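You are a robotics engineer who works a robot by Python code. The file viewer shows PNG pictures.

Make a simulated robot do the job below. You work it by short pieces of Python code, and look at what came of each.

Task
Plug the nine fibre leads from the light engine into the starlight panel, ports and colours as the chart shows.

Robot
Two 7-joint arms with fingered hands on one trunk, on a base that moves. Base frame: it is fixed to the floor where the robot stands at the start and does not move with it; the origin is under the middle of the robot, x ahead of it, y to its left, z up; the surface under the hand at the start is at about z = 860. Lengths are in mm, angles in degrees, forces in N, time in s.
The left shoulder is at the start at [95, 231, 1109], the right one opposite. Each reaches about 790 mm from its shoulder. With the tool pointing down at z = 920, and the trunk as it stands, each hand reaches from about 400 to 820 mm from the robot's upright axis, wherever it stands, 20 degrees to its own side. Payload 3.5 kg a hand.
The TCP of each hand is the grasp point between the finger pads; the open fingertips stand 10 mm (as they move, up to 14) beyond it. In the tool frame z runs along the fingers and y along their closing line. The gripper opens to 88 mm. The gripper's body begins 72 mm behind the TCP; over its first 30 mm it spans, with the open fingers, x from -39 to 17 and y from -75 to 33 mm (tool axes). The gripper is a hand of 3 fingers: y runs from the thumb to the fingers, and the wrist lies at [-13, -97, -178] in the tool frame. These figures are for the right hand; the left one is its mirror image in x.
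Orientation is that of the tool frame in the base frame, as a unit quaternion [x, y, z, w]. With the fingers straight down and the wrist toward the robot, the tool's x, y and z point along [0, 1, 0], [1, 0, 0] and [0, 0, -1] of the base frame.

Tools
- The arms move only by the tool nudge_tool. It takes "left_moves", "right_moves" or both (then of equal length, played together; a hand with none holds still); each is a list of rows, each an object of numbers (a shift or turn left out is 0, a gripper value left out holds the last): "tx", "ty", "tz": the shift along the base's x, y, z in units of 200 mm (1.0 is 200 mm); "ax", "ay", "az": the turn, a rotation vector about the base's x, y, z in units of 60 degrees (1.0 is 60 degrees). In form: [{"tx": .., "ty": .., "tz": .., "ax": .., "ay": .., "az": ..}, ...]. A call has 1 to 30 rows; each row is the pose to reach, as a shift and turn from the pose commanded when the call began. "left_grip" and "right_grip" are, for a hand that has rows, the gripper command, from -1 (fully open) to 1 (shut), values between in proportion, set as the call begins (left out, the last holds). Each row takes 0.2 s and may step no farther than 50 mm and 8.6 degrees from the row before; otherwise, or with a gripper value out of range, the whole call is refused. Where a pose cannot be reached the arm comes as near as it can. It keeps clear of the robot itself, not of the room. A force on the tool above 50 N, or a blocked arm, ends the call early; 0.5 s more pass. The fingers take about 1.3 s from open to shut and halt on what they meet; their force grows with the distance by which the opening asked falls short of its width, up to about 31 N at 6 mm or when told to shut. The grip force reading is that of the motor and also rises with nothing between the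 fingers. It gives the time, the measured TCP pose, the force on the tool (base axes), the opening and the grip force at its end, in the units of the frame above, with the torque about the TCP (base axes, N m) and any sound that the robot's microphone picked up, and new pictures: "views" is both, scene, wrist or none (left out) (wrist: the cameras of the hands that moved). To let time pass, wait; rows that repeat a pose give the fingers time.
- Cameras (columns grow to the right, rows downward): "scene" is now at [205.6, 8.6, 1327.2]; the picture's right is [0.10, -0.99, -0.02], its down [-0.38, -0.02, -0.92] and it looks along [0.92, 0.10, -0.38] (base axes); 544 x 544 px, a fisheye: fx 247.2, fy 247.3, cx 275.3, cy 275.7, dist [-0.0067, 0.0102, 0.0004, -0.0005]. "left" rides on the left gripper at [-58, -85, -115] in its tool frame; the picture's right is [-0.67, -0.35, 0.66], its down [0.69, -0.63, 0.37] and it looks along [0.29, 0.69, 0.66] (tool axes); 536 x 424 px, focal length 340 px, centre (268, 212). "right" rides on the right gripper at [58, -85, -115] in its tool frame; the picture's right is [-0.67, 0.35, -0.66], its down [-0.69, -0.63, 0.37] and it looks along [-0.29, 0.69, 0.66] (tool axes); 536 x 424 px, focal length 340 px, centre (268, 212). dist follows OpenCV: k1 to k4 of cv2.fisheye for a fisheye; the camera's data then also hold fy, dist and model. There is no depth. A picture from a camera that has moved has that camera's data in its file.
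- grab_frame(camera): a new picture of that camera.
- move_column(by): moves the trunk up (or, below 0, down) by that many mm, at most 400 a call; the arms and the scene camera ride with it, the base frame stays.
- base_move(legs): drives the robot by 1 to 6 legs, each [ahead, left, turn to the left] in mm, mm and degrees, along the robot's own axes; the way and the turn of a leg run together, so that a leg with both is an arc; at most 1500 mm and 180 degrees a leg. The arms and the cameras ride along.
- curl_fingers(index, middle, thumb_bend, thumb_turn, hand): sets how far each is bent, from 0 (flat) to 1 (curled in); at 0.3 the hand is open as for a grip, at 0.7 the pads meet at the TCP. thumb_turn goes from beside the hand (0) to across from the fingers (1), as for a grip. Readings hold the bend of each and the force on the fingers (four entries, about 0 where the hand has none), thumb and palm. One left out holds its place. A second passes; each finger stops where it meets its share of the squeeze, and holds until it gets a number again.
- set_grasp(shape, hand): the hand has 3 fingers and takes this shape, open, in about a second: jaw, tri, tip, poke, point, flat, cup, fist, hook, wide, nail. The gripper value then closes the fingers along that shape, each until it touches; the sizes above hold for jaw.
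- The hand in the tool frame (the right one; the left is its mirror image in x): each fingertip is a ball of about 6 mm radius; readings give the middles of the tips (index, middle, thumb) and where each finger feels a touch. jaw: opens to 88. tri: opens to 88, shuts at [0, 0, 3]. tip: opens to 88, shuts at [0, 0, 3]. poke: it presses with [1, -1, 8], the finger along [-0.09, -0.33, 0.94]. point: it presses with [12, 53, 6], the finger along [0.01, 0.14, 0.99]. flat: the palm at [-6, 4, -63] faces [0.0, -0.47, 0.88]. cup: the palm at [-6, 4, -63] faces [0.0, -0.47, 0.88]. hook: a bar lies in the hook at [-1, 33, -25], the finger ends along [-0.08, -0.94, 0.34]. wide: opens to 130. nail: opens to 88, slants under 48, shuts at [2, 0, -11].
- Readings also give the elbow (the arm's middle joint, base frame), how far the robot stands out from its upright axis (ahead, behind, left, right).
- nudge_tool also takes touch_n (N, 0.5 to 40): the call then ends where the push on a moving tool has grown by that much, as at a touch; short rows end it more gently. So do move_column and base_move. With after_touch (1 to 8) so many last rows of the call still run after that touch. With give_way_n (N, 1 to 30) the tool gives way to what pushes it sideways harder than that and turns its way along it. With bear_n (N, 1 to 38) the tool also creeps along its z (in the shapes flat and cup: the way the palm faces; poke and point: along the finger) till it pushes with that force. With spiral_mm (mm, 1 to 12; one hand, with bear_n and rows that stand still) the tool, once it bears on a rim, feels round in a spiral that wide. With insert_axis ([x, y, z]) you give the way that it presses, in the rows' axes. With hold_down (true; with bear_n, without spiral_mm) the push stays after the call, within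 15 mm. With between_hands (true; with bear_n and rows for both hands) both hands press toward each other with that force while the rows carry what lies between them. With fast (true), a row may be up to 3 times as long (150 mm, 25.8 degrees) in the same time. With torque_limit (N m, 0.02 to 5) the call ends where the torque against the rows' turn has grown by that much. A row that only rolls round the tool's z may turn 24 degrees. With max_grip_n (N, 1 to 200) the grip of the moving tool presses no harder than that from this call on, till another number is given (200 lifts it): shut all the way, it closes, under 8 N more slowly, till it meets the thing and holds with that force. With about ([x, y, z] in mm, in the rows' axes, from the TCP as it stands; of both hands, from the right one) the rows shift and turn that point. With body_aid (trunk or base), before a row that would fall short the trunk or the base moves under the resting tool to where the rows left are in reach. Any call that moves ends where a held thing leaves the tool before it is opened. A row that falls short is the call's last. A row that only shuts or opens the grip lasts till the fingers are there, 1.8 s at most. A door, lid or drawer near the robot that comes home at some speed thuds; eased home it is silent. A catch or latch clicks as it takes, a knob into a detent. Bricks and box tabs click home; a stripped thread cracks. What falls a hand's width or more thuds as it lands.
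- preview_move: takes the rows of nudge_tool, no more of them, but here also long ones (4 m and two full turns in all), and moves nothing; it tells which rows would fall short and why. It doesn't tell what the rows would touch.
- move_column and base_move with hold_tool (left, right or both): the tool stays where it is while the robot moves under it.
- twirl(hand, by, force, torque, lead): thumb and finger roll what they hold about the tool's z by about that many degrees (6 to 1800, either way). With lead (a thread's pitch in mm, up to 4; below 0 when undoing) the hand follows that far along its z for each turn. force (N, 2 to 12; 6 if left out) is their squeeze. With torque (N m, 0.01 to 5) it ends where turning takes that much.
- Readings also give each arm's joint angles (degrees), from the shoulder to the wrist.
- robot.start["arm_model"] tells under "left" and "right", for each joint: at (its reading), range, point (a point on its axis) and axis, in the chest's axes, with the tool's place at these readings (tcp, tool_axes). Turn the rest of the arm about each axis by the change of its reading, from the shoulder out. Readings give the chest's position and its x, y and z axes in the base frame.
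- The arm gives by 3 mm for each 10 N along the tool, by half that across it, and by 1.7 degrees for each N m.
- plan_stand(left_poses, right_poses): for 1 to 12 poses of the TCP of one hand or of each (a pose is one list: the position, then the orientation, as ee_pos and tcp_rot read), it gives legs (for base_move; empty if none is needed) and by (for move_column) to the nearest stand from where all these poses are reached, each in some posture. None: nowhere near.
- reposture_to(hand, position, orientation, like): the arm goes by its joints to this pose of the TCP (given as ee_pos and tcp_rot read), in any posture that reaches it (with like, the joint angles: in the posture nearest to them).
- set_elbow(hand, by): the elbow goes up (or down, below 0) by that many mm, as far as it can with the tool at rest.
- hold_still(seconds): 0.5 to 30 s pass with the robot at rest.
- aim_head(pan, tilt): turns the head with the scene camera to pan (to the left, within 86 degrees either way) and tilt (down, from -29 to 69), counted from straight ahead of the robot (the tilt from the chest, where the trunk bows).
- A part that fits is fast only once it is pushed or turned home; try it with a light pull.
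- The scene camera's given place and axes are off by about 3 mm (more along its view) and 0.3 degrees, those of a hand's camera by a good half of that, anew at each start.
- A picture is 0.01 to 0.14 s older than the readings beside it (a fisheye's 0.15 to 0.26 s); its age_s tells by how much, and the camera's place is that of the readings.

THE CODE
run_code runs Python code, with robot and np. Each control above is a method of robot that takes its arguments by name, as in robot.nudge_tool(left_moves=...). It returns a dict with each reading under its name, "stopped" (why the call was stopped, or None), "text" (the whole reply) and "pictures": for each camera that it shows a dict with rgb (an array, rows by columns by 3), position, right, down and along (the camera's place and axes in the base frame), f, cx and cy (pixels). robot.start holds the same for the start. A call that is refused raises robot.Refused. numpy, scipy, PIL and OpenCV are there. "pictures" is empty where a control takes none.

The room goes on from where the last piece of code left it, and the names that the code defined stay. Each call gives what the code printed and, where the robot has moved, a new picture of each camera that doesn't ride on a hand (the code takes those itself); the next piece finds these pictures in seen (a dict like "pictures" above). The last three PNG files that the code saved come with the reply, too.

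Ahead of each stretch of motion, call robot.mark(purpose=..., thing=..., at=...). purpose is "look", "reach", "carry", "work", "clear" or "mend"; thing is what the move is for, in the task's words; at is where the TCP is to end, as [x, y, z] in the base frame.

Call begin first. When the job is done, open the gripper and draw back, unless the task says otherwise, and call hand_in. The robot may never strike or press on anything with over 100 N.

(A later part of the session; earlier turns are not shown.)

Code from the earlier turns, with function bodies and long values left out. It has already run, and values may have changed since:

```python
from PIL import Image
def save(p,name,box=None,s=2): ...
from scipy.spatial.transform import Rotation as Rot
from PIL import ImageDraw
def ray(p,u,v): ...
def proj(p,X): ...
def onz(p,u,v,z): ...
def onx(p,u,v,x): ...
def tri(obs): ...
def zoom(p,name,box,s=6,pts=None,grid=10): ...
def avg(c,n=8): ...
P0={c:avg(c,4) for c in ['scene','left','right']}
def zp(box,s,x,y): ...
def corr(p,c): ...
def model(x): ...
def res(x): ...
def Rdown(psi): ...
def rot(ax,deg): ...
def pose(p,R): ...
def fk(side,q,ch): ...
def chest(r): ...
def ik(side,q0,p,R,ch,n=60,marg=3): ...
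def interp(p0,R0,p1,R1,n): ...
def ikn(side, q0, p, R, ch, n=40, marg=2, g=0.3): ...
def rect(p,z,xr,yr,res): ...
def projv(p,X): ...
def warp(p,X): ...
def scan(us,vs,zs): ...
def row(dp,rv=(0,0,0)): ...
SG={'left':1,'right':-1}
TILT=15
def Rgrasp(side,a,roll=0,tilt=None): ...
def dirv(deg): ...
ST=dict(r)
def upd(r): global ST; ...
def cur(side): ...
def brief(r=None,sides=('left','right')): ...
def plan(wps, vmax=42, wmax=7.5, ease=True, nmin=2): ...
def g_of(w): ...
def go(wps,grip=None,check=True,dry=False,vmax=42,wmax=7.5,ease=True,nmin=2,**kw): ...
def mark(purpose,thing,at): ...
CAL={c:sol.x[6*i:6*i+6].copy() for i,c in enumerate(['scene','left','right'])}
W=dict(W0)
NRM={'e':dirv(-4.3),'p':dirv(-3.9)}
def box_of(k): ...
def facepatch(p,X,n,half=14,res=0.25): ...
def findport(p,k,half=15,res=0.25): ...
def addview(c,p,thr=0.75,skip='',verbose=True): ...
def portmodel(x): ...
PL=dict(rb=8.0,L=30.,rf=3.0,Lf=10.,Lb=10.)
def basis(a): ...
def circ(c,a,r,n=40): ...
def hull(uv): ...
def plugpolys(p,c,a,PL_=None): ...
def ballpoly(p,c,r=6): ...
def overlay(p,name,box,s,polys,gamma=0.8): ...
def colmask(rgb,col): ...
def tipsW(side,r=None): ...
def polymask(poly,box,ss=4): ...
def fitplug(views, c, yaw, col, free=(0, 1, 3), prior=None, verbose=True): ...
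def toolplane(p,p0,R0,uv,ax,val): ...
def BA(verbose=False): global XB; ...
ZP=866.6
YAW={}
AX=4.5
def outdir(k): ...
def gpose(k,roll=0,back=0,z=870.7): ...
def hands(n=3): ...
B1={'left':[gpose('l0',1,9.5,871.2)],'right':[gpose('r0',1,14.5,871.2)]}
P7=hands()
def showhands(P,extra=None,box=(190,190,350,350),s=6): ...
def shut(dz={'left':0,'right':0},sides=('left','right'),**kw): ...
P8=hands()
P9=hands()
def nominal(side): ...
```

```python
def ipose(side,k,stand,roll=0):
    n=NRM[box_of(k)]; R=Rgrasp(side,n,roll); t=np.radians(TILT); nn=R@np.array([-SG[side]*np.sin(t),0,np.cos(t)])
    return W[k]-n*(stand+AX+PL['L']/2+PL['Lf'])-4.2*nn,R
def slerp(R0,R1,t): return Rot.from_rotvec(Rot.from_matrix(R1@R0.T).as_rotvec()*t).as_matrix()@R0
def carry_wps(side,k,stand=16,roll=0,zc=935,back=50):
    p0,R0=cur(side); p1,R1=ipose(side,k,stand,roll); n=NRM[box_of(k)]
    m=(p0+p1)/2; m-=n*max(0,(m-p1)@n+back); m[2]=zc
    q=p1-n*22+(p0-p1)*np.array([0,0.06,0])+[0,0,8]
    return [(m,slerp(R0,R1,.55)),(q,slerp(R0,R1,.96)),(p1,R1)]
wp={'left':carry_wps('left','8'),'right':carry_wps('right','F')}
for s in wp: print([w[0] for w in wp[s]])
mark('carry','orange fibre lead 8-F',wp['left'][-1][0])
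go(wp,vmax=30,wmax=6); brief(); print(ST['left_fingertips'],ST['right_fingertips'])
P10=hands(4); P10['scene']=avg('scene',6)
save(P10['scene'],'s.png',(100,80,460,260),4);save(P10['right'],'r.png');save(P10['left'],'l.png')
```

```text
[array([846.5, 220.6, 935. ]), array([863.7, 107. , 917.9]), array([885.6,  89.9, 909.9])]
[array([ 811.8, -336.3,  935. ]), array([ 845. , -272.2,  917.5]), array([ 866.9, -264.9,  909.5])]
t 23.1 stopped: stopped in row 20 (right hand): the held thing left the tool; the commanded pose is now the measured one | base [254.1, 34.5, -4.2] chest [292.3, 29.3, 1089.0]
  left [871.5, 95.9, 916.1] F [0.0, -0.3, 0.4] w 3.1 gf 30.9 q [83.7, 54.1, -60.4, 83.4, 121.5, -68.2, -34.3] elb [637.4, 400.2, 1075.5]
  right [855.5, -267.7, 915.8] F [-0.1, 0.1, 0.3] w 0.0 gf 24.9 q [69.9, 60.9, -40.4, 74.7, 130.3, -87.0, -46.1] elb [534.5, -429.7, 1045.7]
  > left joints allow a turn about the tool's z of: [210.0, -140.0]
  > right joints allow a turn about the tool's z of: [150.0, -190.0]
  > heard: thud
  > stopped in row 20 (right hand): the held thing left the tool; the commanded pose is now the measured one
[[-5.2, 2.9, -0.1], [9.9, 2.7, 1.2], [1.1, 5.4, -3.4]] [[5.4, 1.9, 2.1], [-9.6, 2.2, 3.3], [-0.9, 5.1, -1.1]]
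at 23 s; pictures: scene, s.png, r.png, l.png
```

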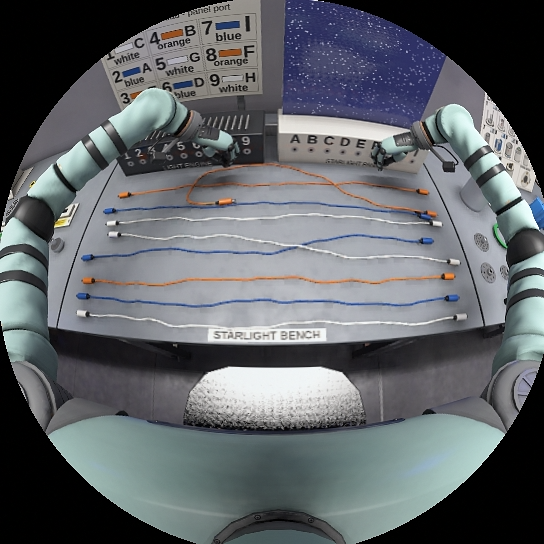

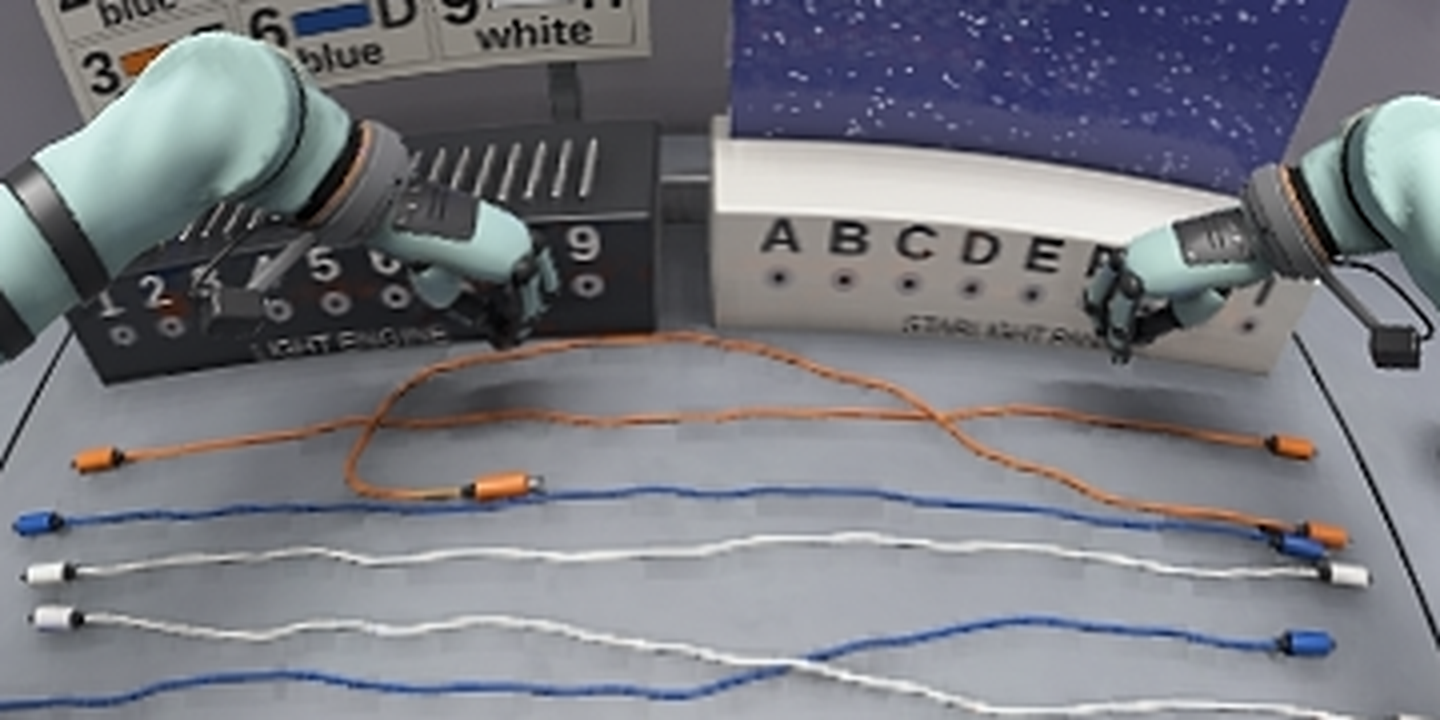

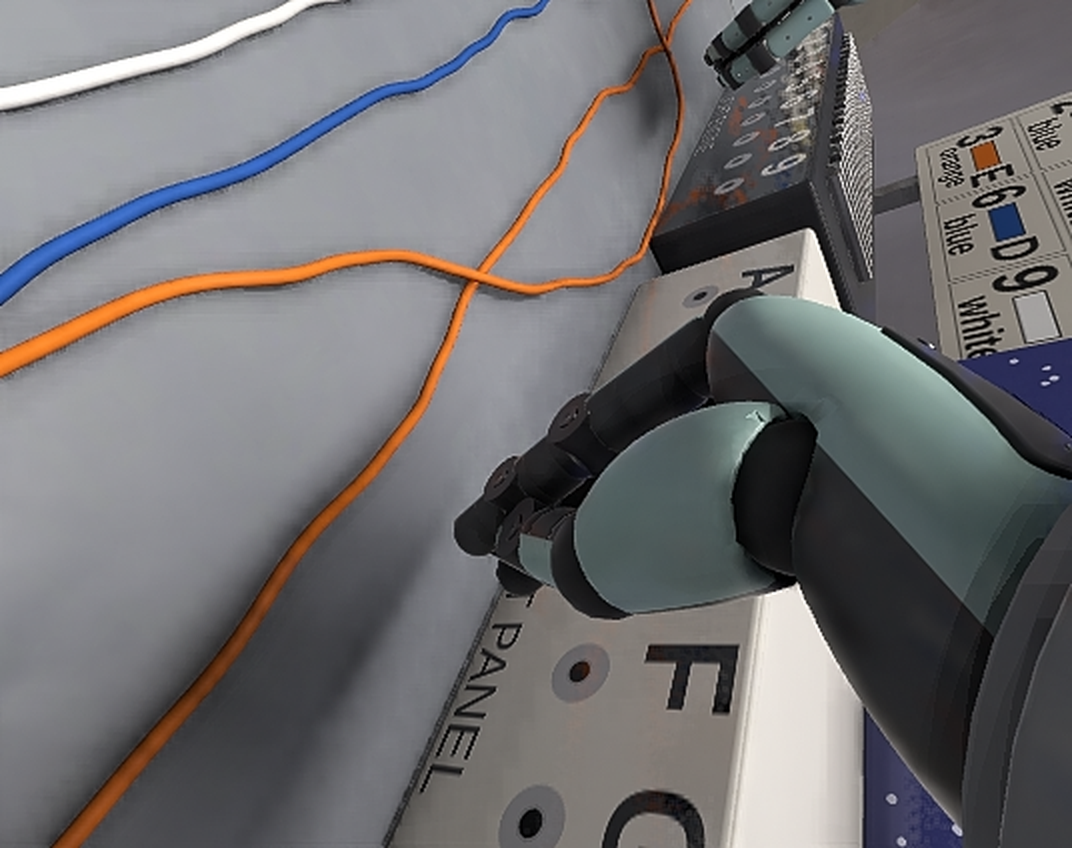

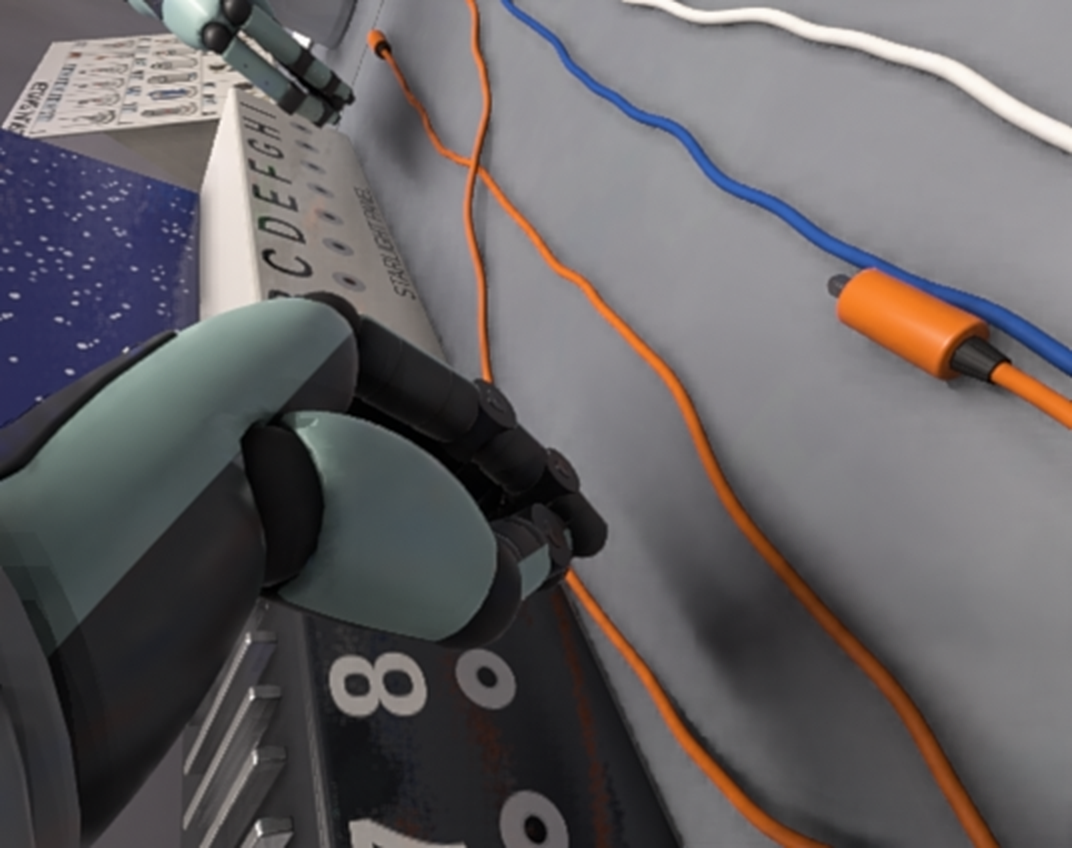

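```python
for s in ['left','right']: addview(s,P10[s],thr=0.8)
BA()
def topview(p,name,xr=(480,980),yr=(-480,500),res=0.65,z=864):
    im=Image.fromarray(rect(p,z,xr,yr,res)); d=ImageDraw.Draw(im)
    st=50 if xr[1]-xr[0]>250 else 10
    for x in range((xr[0]//st+1)*st,xr[1],st): v=(xr[1]-x)/res; d.line([(0,v),(6,v)],fill='yellow'); d.text((8,v-5),str(x),fill='yellow')
    for y in range((yr[0]//st+1)*st,yr[1],st): u=(yr[1]-y)/res; d.line([(u,0),(u,6)],fill='yellow'); d.text((u-8,8),str(y),fill='yellow')
    im.save(name)
ps=corr(avg('scene',12),CAL['scene'])
topview(ps,'s.png'); topview(ps,'r.png',(700,850),(-450,-280),0.17,866); topview(corr(P10['left'],CAL['left']),'l.png',(740,860),(50,190),0.15,866)
```

```text
left 8 0.85 [ 0.   0.2 -1.5]; left C 0.98 [-0.1 -1.5 -1.8]; left D 0.97 [-0.1 -1.8 -2.2]; left E 0.97 [-0.1 -1.6 -2.1]; left F 0.96 [-0.1 -1.9 -2.2]; left G 0.93 [-0.1 -2.1 -1.7]; left H 0.94 [-0.2 -2.4 -1.2]; left I 0.94 [-0.2 -2.3 -2. ]; left 8CDEFGHI
right F 0.96 [-0.2 -2.8  3.2]; right F
cost 60.3 392
ports [ 940.82  205.86  905.02   -4.82  914.95 -228.37  904.8    -3.95   40.05] 
 sd [0.5  0.45 0.55 0.08 0.44 0.49 0.57 0.07 0.04]
[[ 0.28  1.27  0.65  0.13  0.43  0.02]
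 [ 0.87 -1.61 -0.28 -0.11  0.05 -0.11]
 [ 2.28  1.24 -1.75 -0.04 -0.02 -0.01]] 
 sd [0.39 0.46 0.49 0.07 0.05 0.05]
at 23 s; pictures: s.png, r.png, l.png
```

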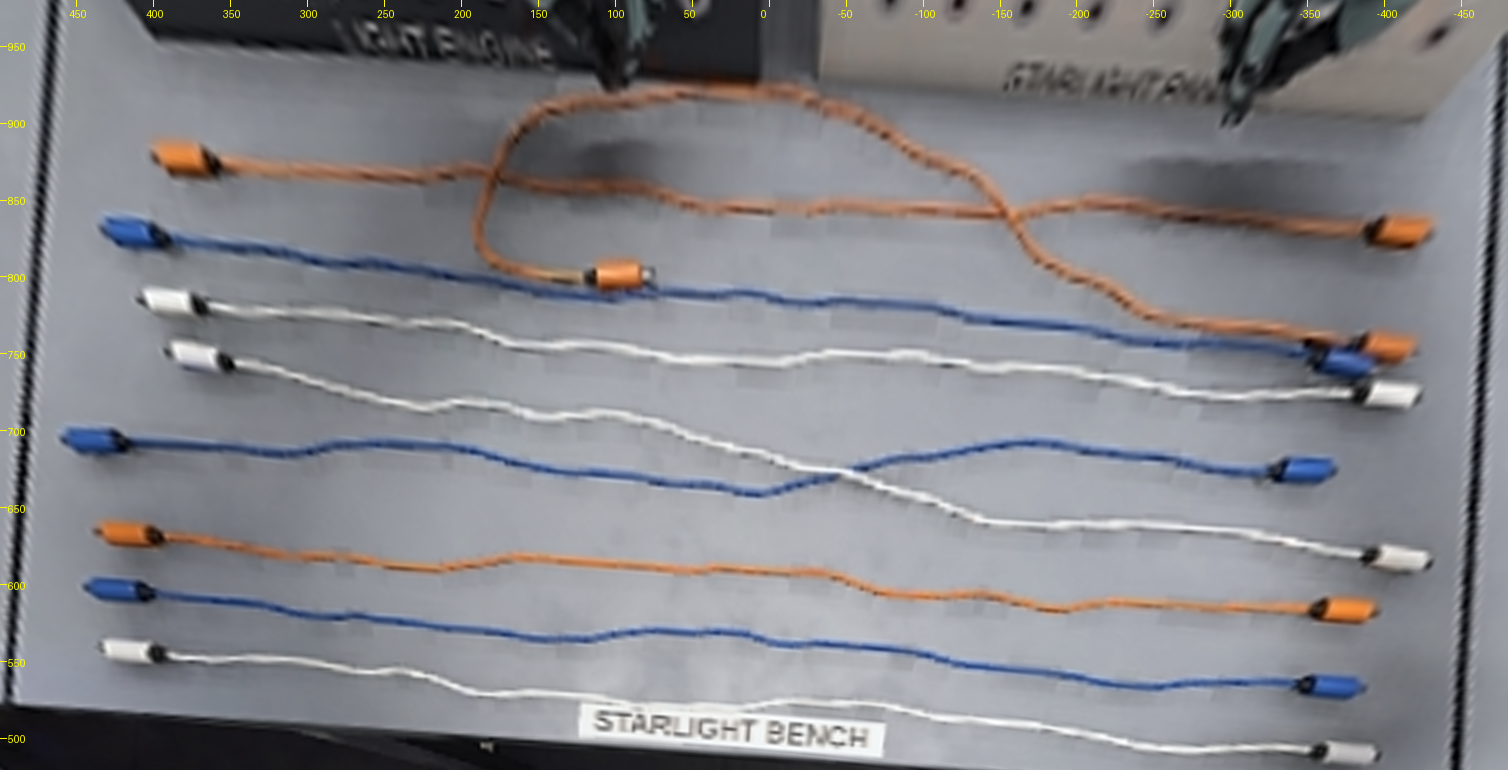

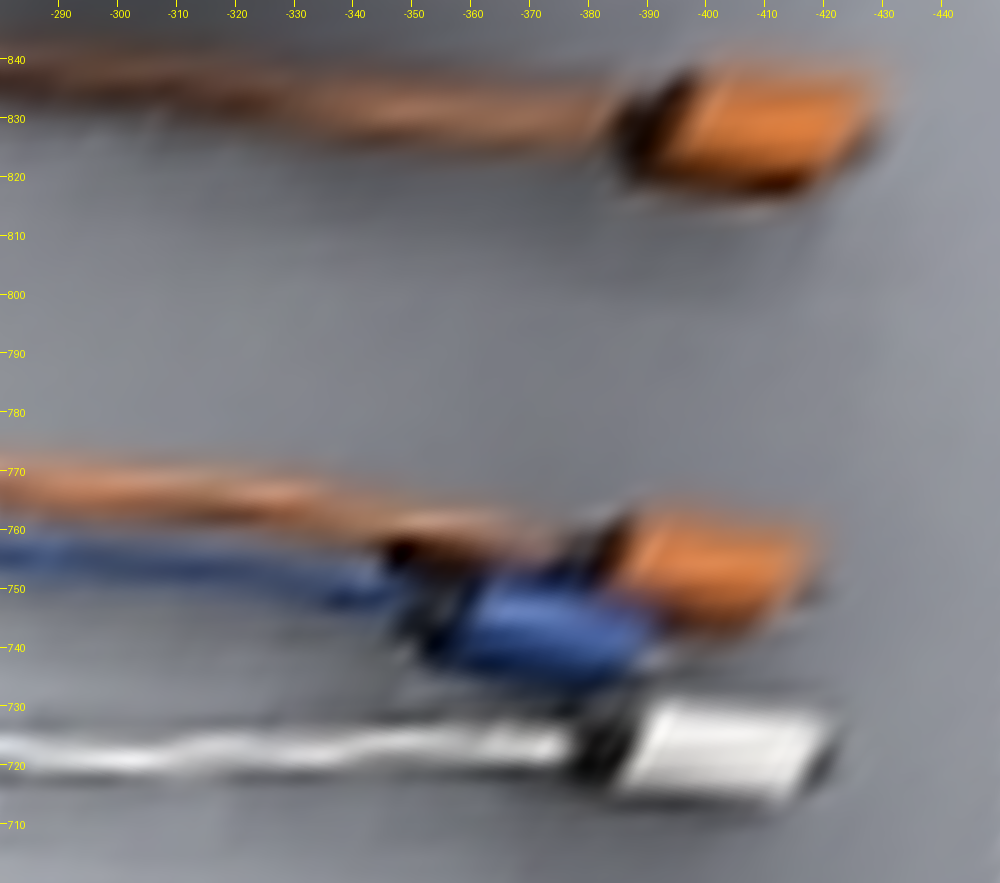

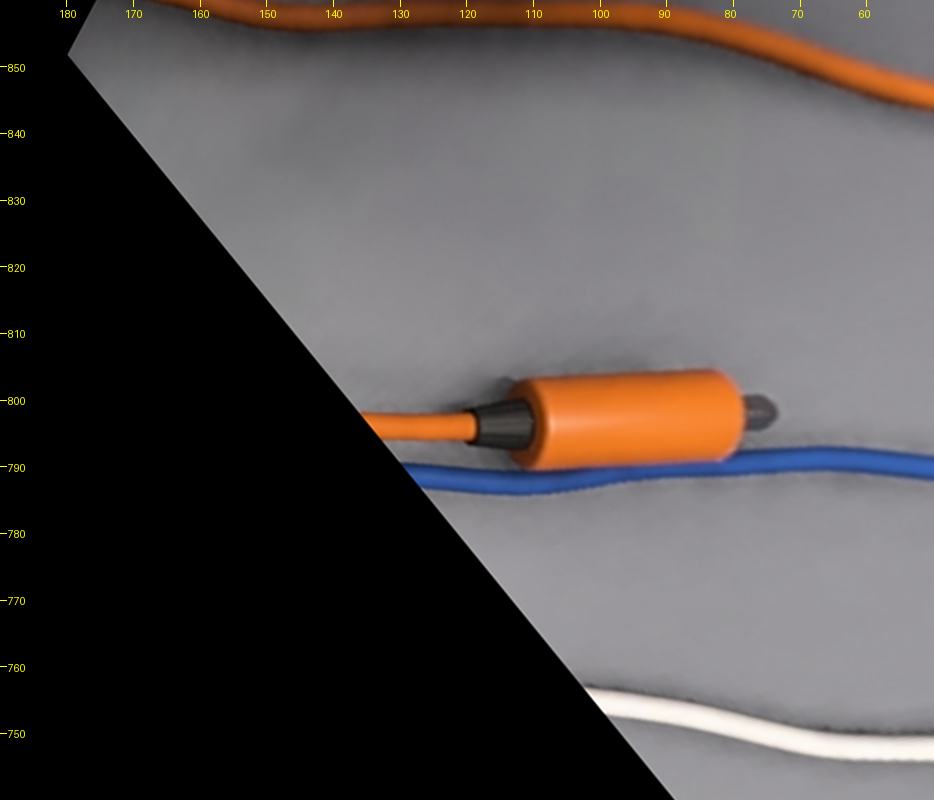

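```python
mark('mend','orange fibre lead',cur('left')[0])
for s in SG: upd(robot.set_grasp(shape='nail',hand=s))
print(ST['text'])
P11=hands(3); P11['scene']=avg('scene',6)
save(P11['scene'],'s.png',(100,80,460,260),4);save(P11['right'],'r.png');save(P11['left'],'l.png')
```

```text
time: 25.2
left_ee_pos: [874.2, 96.4, 913.5]
left_tcp_rot: [0.991, -0.032, 0.133, 0.005]
left_ft_force: [0.4, -0.1, -0.4]
left_torque: [0.0, 0.02, -0.03]
left_grip_width: 80.7
left_grip_force: 0.0
left_shape: nail
left_bend: [0.32, 0.93, 0.33, 0.97]
left_finger forces: [0.1, 0.1, 0.1, 0.0, 0.0, 0.0]
left_fingertips: [[-0.6, 46.8, 3.5], [7.2, -3.0, -39.0], [0.1, -50.2, 0.8]]
left_joint angles: [83.6, 54.0, -60.4, 83.2, 121.5, -68.2, -34.4]
left_elbow: [639.2, 397.7, 1074.8]
right_ee_pos: [857.3, -268.0, 915.8]
right_tcp_rot: [0.047, 0.991, -0.003, 0.129]
right_ft_force: [0.2, -0.3, -0.1]
right_torque: [-0.04, -0.01, 0.01]
right_grip_width: 80.0
right_grip_force: 0.0
right_shape: nail
right_bend: [0.34, 0.92, 0.22, 0.99]
right_finger forces: [0.0, 0.0, 0.0, 0.0, 0.0, 0.1]
right_fingertips: [[1.5, 44.6, 4.0], [-7.0, -4.3, -39.2], [-1.2, -43.7, 2.7]]
right_joint angles: [70.1, 60.8, -40.4, 74.6, 130.3, -87.0, -46.0]
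right_elbow: [535.8, -431.0, 1045.6]
trunk travel left (down, up): [-171.0, 284.0]
robot x, y, heading: [254.1, 34.5, -4.2]
stands out: [645.0, 260.0, 462.0, 511.0]
chest position: [294.1, 29.4, 1089.7]
chest axes: [[0.9738, -0.073, -0.2156], [0.0748, 0.9972, 0.0004], [0.215, -0.0165, 0.9765]]
head pan, tilt: [0.0, 52.9]
at 29 s; pictures: scene, s.png, r.png, l.png
```

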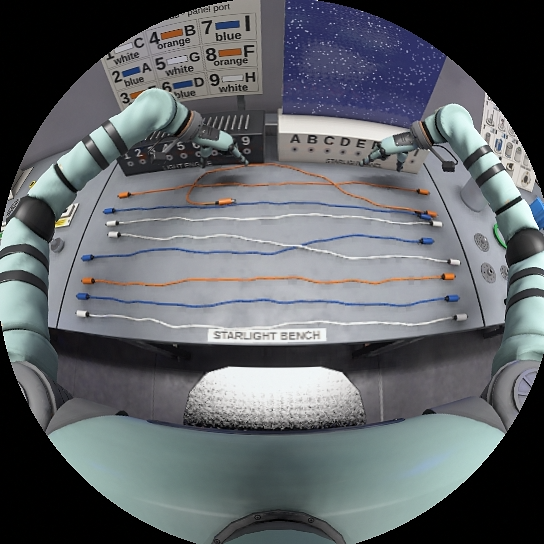

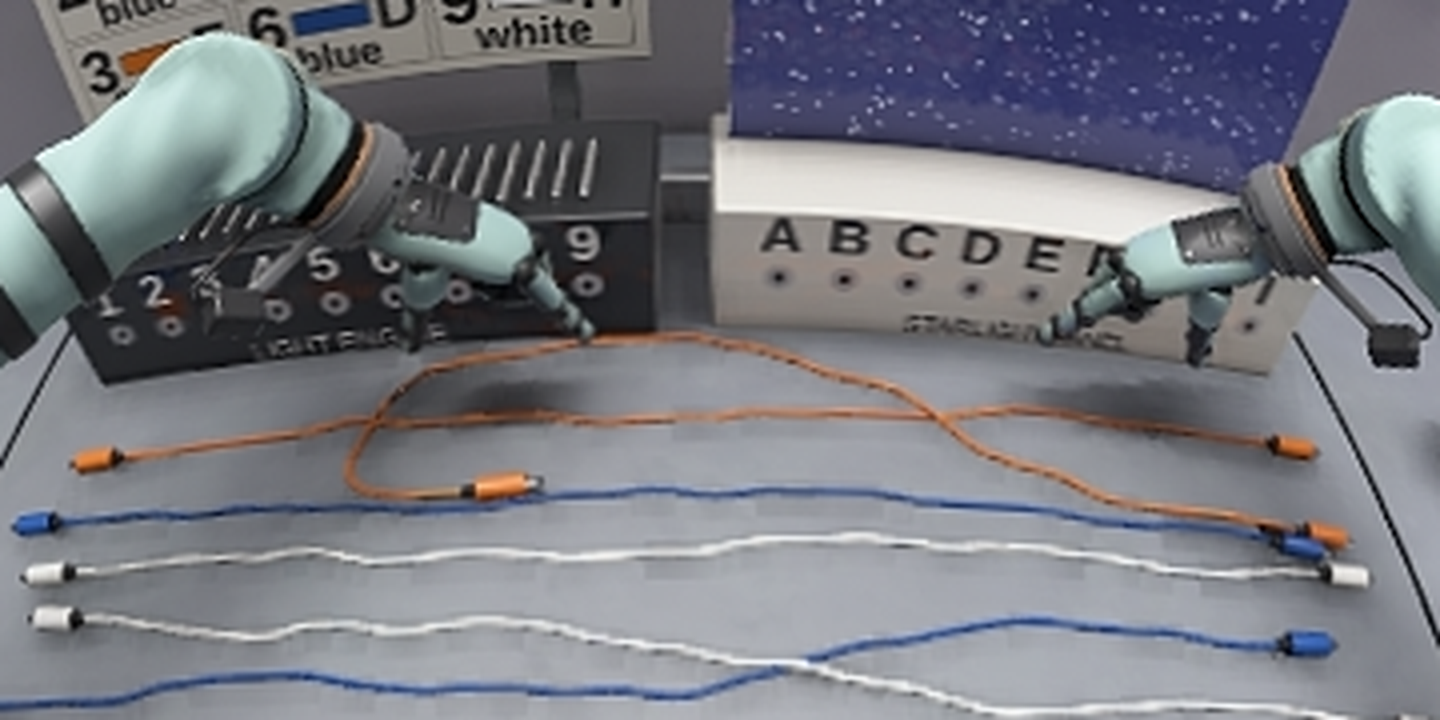

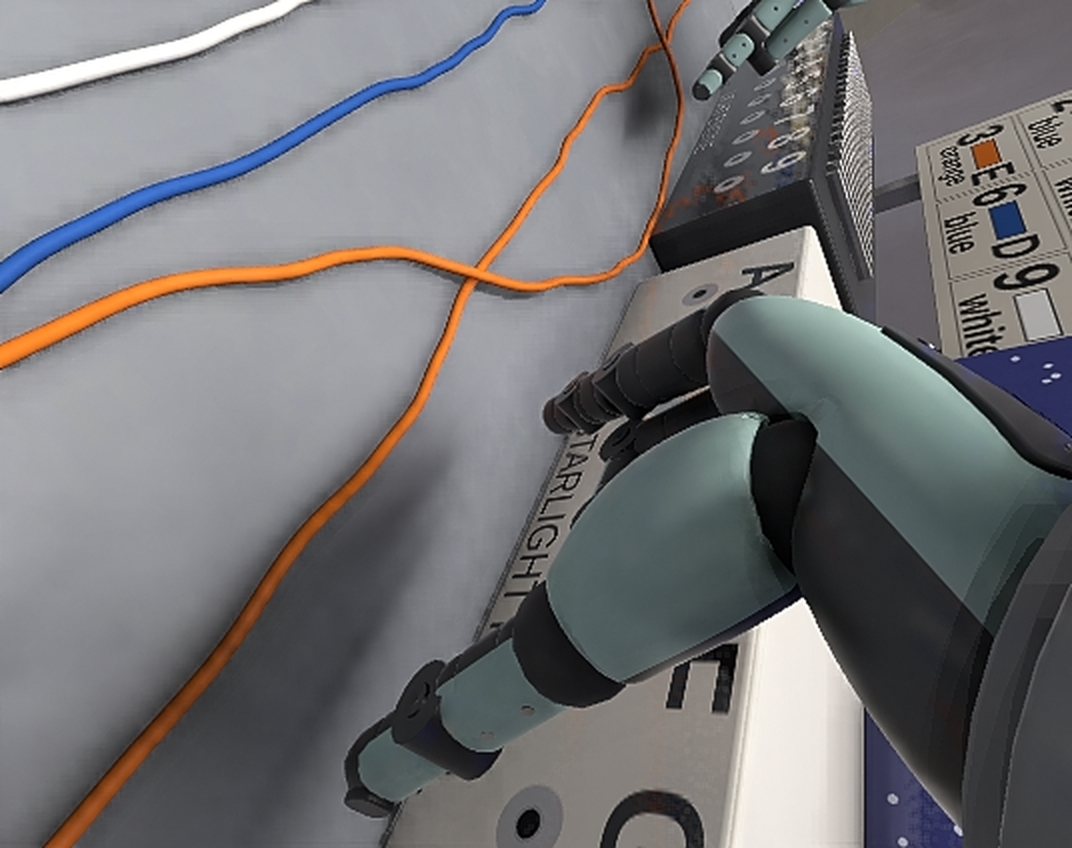

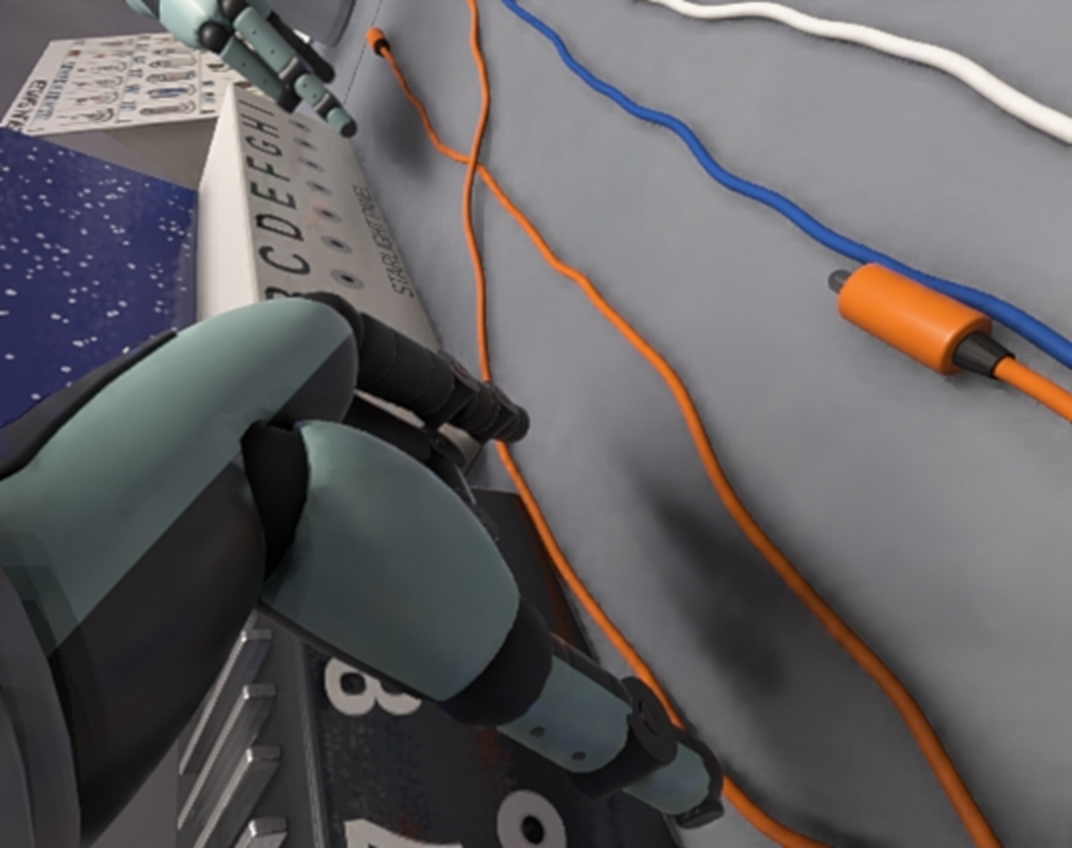

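```python
x=fitplug([corr(P11['left'],CAL['left'])],np.r_[797.5,95,ZP],-87,'orange'); W['l0']=x[:3]; YAW['l0']=x[3]; print(x)
W['r0']=np.array([753,-401,ZP]); YAW['r0']=-96
ch=chest(ST)
def simik(side,poses,ch=None,q=None):
    ch=ch or chest(ST); q=np.array(ST[side+'_joint angles']) if q is None else q; p,R,_,_=fk(side,q,ch)
    for p1,R1 in poses:
        for pp,RR_ in interp(p,R,p1,R1,6): q,e,pts=ikn(side,q,pp,RR_,ch,n=3)
        p,R=p1,R1; print('  ',side,np.round(p1),q.round(),'err %.0f'%e,'elbow',pts[3].round(),'wrist',pts[5].round())
    return q
g=gpose('l0',0,0,868)
simik('left',[(g[0]+[0,0,40],g[1]),g,ipose('left','8',0)])
go({'left':[(g[0]+[0,0,50],g[1]),g]},dry=True);
```

```text
[796.5  97.5 866.6 -86.9   6.6  27.2]
   left [796. 102. 908.] [  83.   40.  -53.   66.  161. -135.  -77.] err 24 elbow [ 657.  325. 1025.] wrist [ 882.  154. 1080.]
   left [796. 102. 868.] [  82.   36.  -55.   62.  161. -137.  -80.] err 7 elbow [ 656.  312. 1012.] wrist [ 888.  145. 1042.]
   left [903.  89. 909.] [ 78.  42. -44.  70. 116. -83. -36.] err 0 elbow [ 650.  355. 1031.] wrist [ 877.  188. 1084.]
18 rows; PREVIEW: left hand would fall short: row 11, 12, 13, 14, 15, 16, 17, 18 (row 11: joint 5 at its end (1 is at the shoulder); short by 5.0 mm and 5.0 degrees; another posture of the arm reaches the last pose; with body_aid the robot looks for a place from which the rows are in reach)
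left fingertips at the last pose, as now bent (base frame): [[749.0, 99.0, 866.0], [799.0, 106.0, 908.0], [846.0, 105.0, 867.0]]
at 31 s; pictures: scene
```

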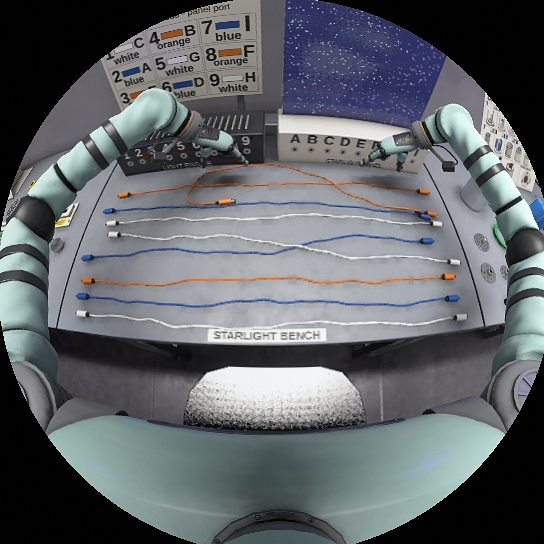

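```python
for tilt in [15,25,35]:
    for yaw in [-87,-78]:
        R=Rgrasp('left',dirv(yaw),0,tilt); p=W['l0']+[10,0,-2]
        pl=plan({'left':[(p+[0,0,50],R),(p,R)]})
        print(tilt,yaw,robot.preview_move(left_moves=[row(v[:3],v[3:]) for v in pl['left']])['text'][:150].split('\n')[0])
R=Rgrasp('right',dirv(-87),0,15)
simik('right',[(W['l0']+[0,0,40],R),(W['l0'],R),ipose('right','8',0,0),ipose('right','8',0,12)])
```

```text
15 -87 left hand would fall short: row 11, 12, 13, 14, 15, 16, 17 (row 11: joint 5 at its end (1 is at the shoulder); short by 5.0 mm and 5.0 degrees; anothe
15 -78 left hand would fall short: row 13, 14 (row 13: joint 5 at its end (1 is at the shoulder); short by 3.0 mm and 2.0 degrees; another posture of the arm
25 -87 left hand would fall short: row 12, 13, 14, 15, 16, 17 (row 12: joint 5 at its end (1 is at the shoulder); short by 3.0 mm and 3.0 degrees; another po
25 -78 every row is in reach
35 -87 left hand would fall short: row 14, 15, 16, 17 (row 14: joint 5 at its end (1 is at the shoulder); short by 3.0 mm and 4.0 degrees; another posture of
35 -78 every row is in reach
   right [796.  98. 907.] [ 102.   12.  -74.   78.   88. -116.  112.] err 0 elbow [ 633. -154. 1089.] wrist [ 698.  126. 1082.]
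   right [796.  98. 867.] [ 101.   11.  -80.   77.   84. -109.  112.] err 0 elbow [ 632. -151. 1078.] wrist [ 698.  126. 1042.]
   right [903.  89. 909.] [ 95.  14. -56.  46. 108. -71. -31.] err 0 elbow [ 635. -181. 1062.] wrist [ 861.   -5. 1084.]
   right [903.  88. 909.] [ 86.  17. -47.  53. 106. -65. -36.] err 0 elbow [ 629. -211. 1026.] wrist [ 858.  -40. 1060.]
at 34 s; pictures: scene
```

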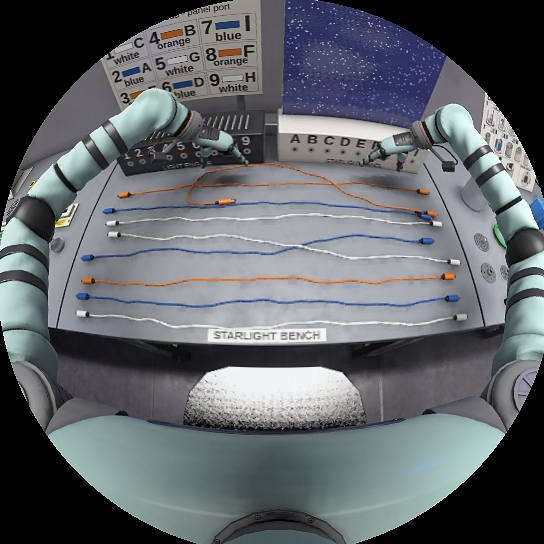

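```python
Rl=Rgrasp('left',dirv(-79),0,25); pl_=W['l0']+[3,1.5,26]
mark('mend','orange fibre lead, engine end',pl_)
go({'left':[(cur('left')[0]*.5+pl_*.5+[0,0,15],slerp(cur('left')[1],Rl,.55)),(pl_,Rl)]},grip=27); brief(sides=['left']); print(ST['left_fingertips'],ST['left_bend'],tipsW('left'))
def snap(cs=('left','right')): return {c:robot.grab_frame(camera=c)['pictures'][c] for c in cs}
P12=snap(['left'])
p=corr(P12['left'],CAL['left']); overlay(p,'l.png',(130,130,430,400),4,plugpolys(p,W['l0'],dirv(YAW['l0']))[:2]+[ballpoly(p,t) for t in tipsW('left')[[0,2]]],0.7)
```

```text
t 37.7 stopped: None | base [254.1, 34.5, -4.2] chest [294.1, 29.3, 1090.1]
  left [798.8, 98.2, 892.9] F [0.1, -0.4, 0.6] w 27.1 gf 0.0 q [81.4, 43.8, -55.4, 68.9, 162.0, -121.1, -87.1] elb [651.3, 357.4, 1046.5]
  > left joints allow a turn about the tool's z of: [130.0, -110.0]
[[-1.3, 18.7, -9.9], [7.0, -2.9, -40.4], [-1.0, -20.2, -11.7]] [0.69, 0.93, 0.5, 1.0] [[779.5  99.8 901.4]
 [799.7 109.2 932.5]
 [817.5 107.9 903. ]]
at 38 s; pictures: scene, l.png
```

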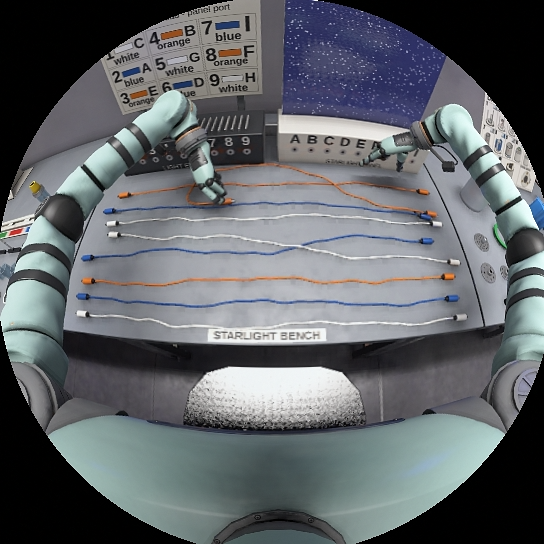

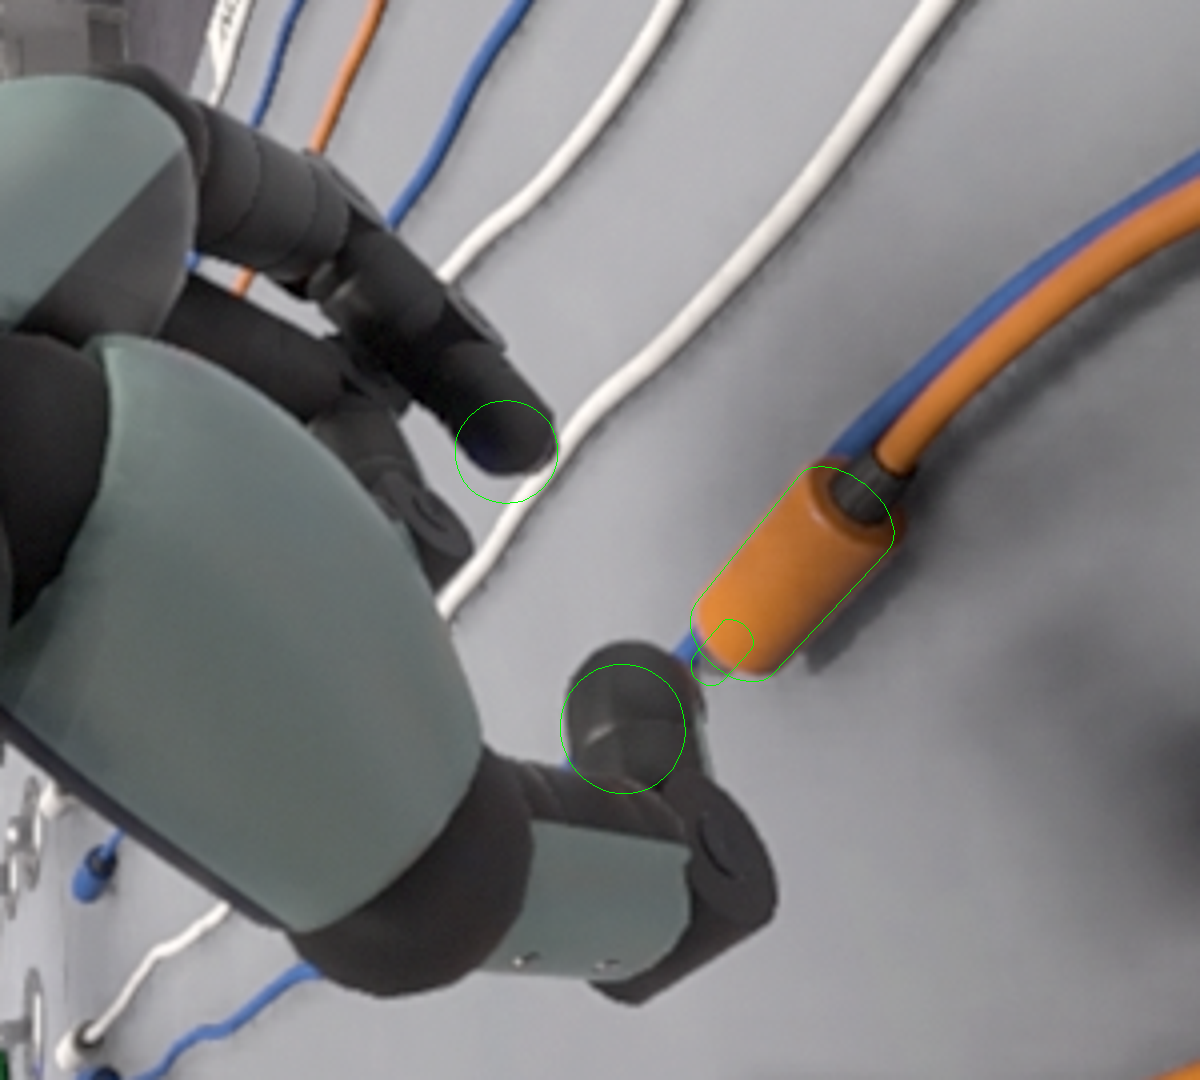

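```python
r=upd(robot.grab_frame(camera='left')) if 'left_ee_pos' in robot.grab_frame(camera='left') else None
print(ST['left_fingertips'],ST['left_grip_width'],ST['time'])
p0,R0=cur('left')
for n,xy,xs in [('thumb ip',(722,850),[-6,-8,-10]),('thumb tipball',(632,708),[-1,-3]),('thumb mcp',(460,875),[0,-4]),('index dip',(478,318),[-8,-10]),('index pip',(342,180),[-11,-13]),('index tip',(507,425),[-1,-3]),('mid',(425,510),[0,2])]:
    print(n,[toolplane(p,p0,R0,zp((130,130),4,*xy),0,xv) for xv in xs])
ps=corr(avg('scene',6),CAL['scene']); overlay(ps,'s.png',(180,160,250,220),16,[ballpoly(ps,t) for t in tipsW('left')],0.7)
```

```text
[[-1.3, 18.7, -9.9], [7.0, -2.9, -40.4], [-1.0, -20.2, -11.7]] 27.1 37.7
thumb ip [array([ -6. , -36.8, -13.7]), array([ -8. , -38.5, -17.5]), array([-10. , -40.3, -21.3])]
thumb tipball [array([ -1. , -17.1,  -8.3]), array([ -3. , -19.4, -12. ])]
thumb mcp [array([  0. , -38.4, -41. ]), array([ -4. , -41.4, -46. ])]
index dip [array([ -8. ,  33.8, -14.3]), array([-10. ,  29.3, -18.2])]
index pip [array([-11. ,  43.3, -35.5]), array([-13. ,  38.1, -38.8])]
index tip [array([-1. , 25.3, -6.4]), array([ -3. ,  21.6, -10.1])]
mid [array([  0. ,   3.5, -28. ]), array([  2. ,   6.4, -25.1])]
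at 38 s; pictures: s.png
```

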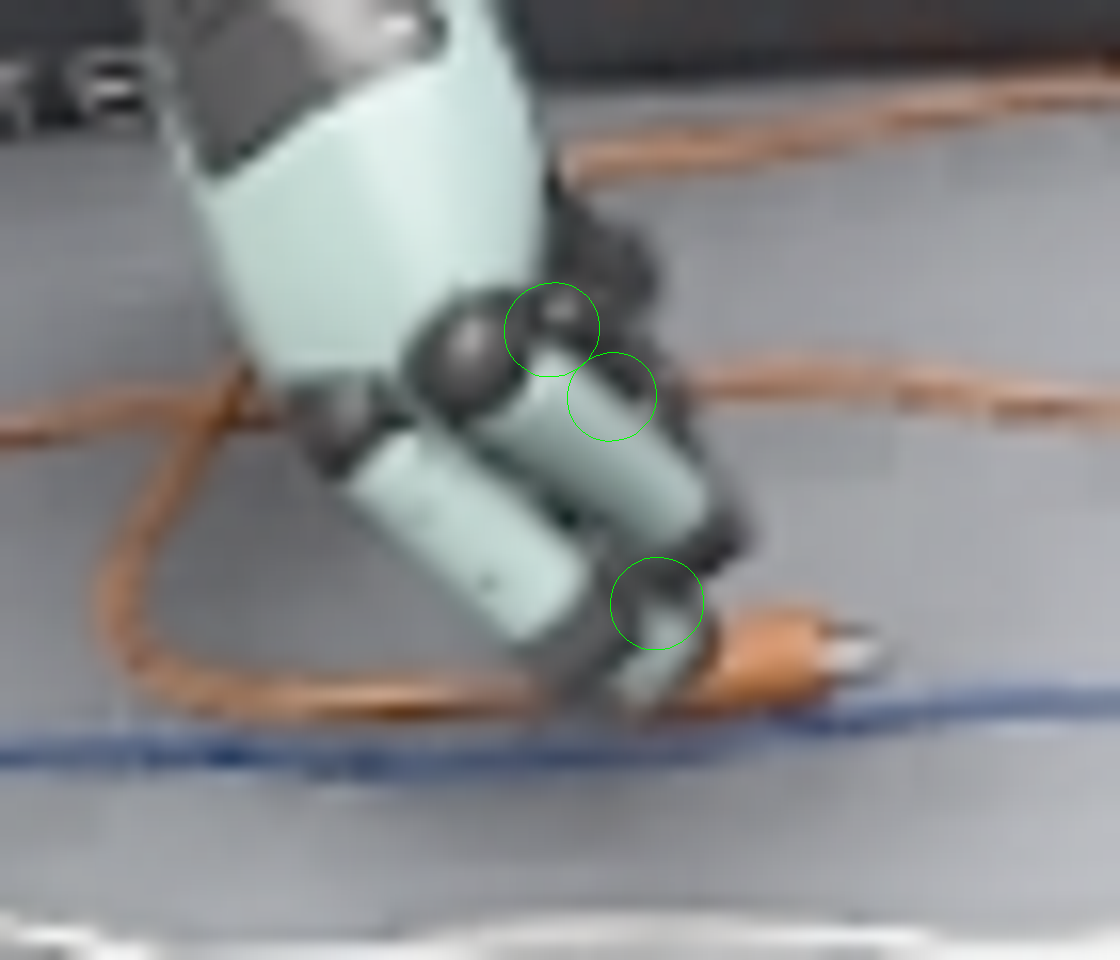

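```python
x=fitplug([p],W['l0'],YAW['l0'],'orange'); print(x); W['l0']=x[:3]; YAW['l0']=x[3]
def tipmid(side): f=np.array(ST[side+'_fingertips']); return (f[0]+f[2])/2
Rl=cur('left')[1]; tm=tipmid('left'); far=-Rl[:,1]; far[2]=0
c1=np.r_[W['l0'][:2],871.5]+4.5*far; c2=c1+10*far; c3=c2+[0,0,-2.0]
wp={'left':[(c1-Rl@tm+[0,0,10]-1.5*far,Rl),(c1-Rl@tm,Rl),(c2-Rl@tm,Rl),(c3-Rl@tm-3*far,Rl)]}
mark('mend','orange fibre lead, engine end',wp['left'][-1][0])
go(wp,vmax=8); brief(sides=['left']); print(tipsW('left'),ST['left_finger forces'])
P13=snap(['left']); p=corr(P13['left'],CAL['left'])
overlay(p,'l.png',(170,170,380,380),5,plugpolys(p,np.r_[c3[:2],ZP]-3*far,dirv(-79))[:2]+[ballpoly(p,t) for t in tipsW('left')[[0,2]]],0.7)
```

```text
[796.4  99.1 866.6 -88.1   6.6  27.2]
t 39.6 stopped: None | base [254.1, 34.5, -4.2] chest [294.1, 29.2, 1090.0]
  left [809.7, 95.5, 860.9] F [-0.8, 0.9, 0.3] w 26.9 gf 0.0 q [79.3, 40.4, -55.1, 63.7, 158.4, -121.1, -91.1] elb [649.3, 344.0, 1029.9]
  > left joints allow a turn about the tool's z of: [130.0, -110.0]
[[790.3  97.1 869.4]
 [810.6 106.5 900.5]
 [828.4 105.2 871.1]] [0.1, 0.0, 0.0, 0.0, 0.1, 0.0]
at 40 s; pictures: scene, l.png
```

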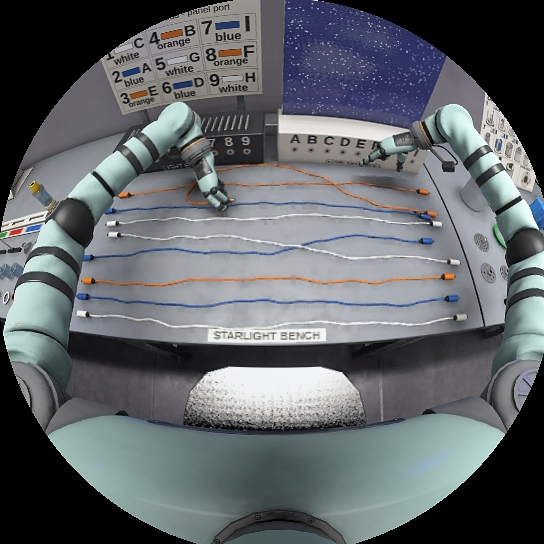

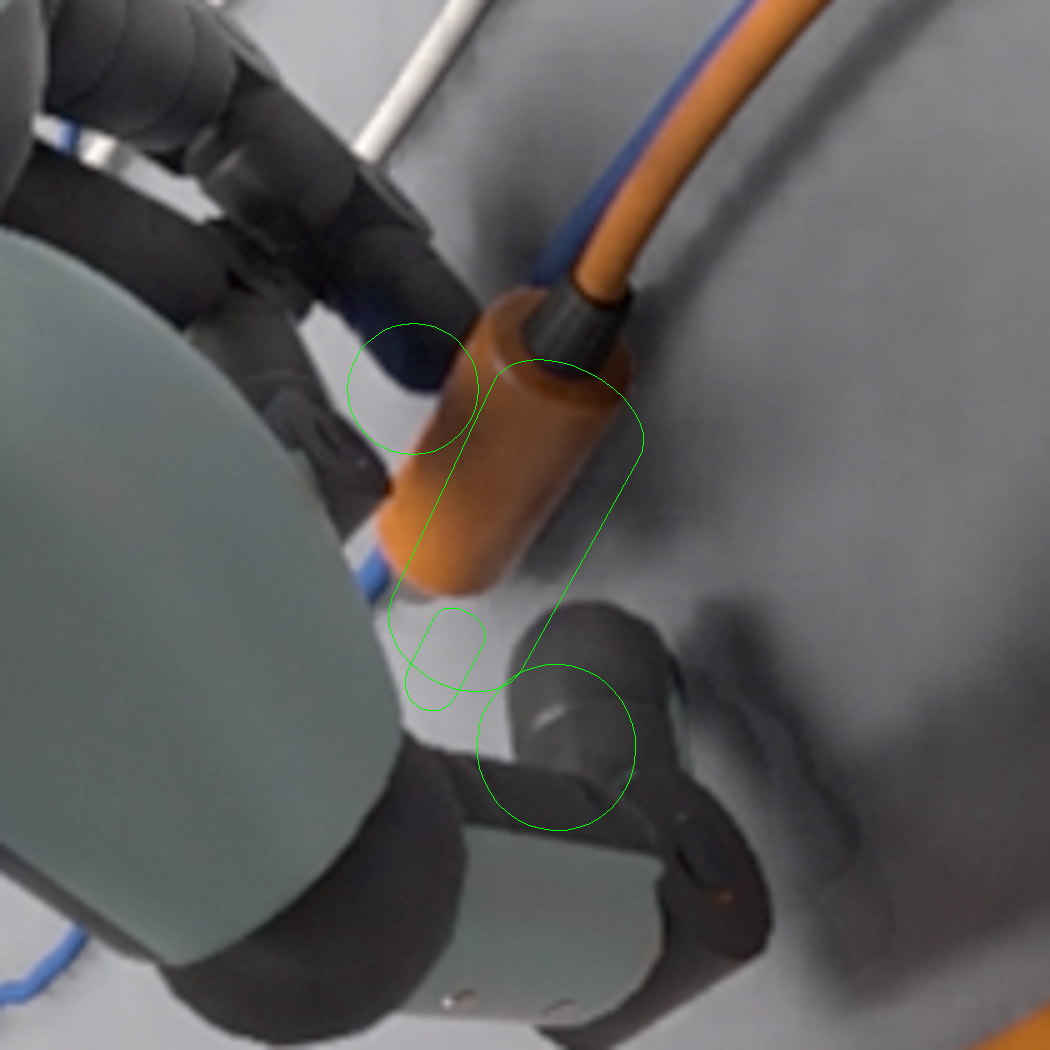

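```python
rr=robot.grab_frame(camera='left'); print(rr.keys(), rr['text'][:300])
MOUNT={}
for s in SG:
    p0=np.array(robot.start[s+'_ee_pos']); R0=Rot.from_quat(robot.start[s+'_tcp_rot']).as_matrix(); q=P0[s]
    MOUNT[s]=(R0.T@(q['position']-p0),R0.T@np.array([q['right'],q['down'],q['along']]).T); print(s,MOUNT[s][0])
def tcp_of(s,q):
    B=np.array([q['right'],q['down'],q['along']]).T; R=B@MOUNT[s][1].T; R=Rot.from_matrix(R).as_matrix(); return q['position']-R@MOUNT[s][0],R
print(cur('left')[0],tcp_of('left',P13['left'])[0],tcp_of('left',rr['pictures']['left'])[0],wp['left'][-1][0])
print(tcp_of('left',P12['left'])[0])
```

```text
dict_keys(['stopped', 'text', 'taken', 'pictures']) taken
left [ -55.7  -85.7 -116.4]
right [  57.2  -85.5 -114.7]
[809.7  95.5 860.9] [806.5  98.2 857.2] [806.5  98.2 857.2] [808.   95.7 860.2]
[798.1 100.7 891.8]
at 40 s; pictures: none, as the robot has not moved
```

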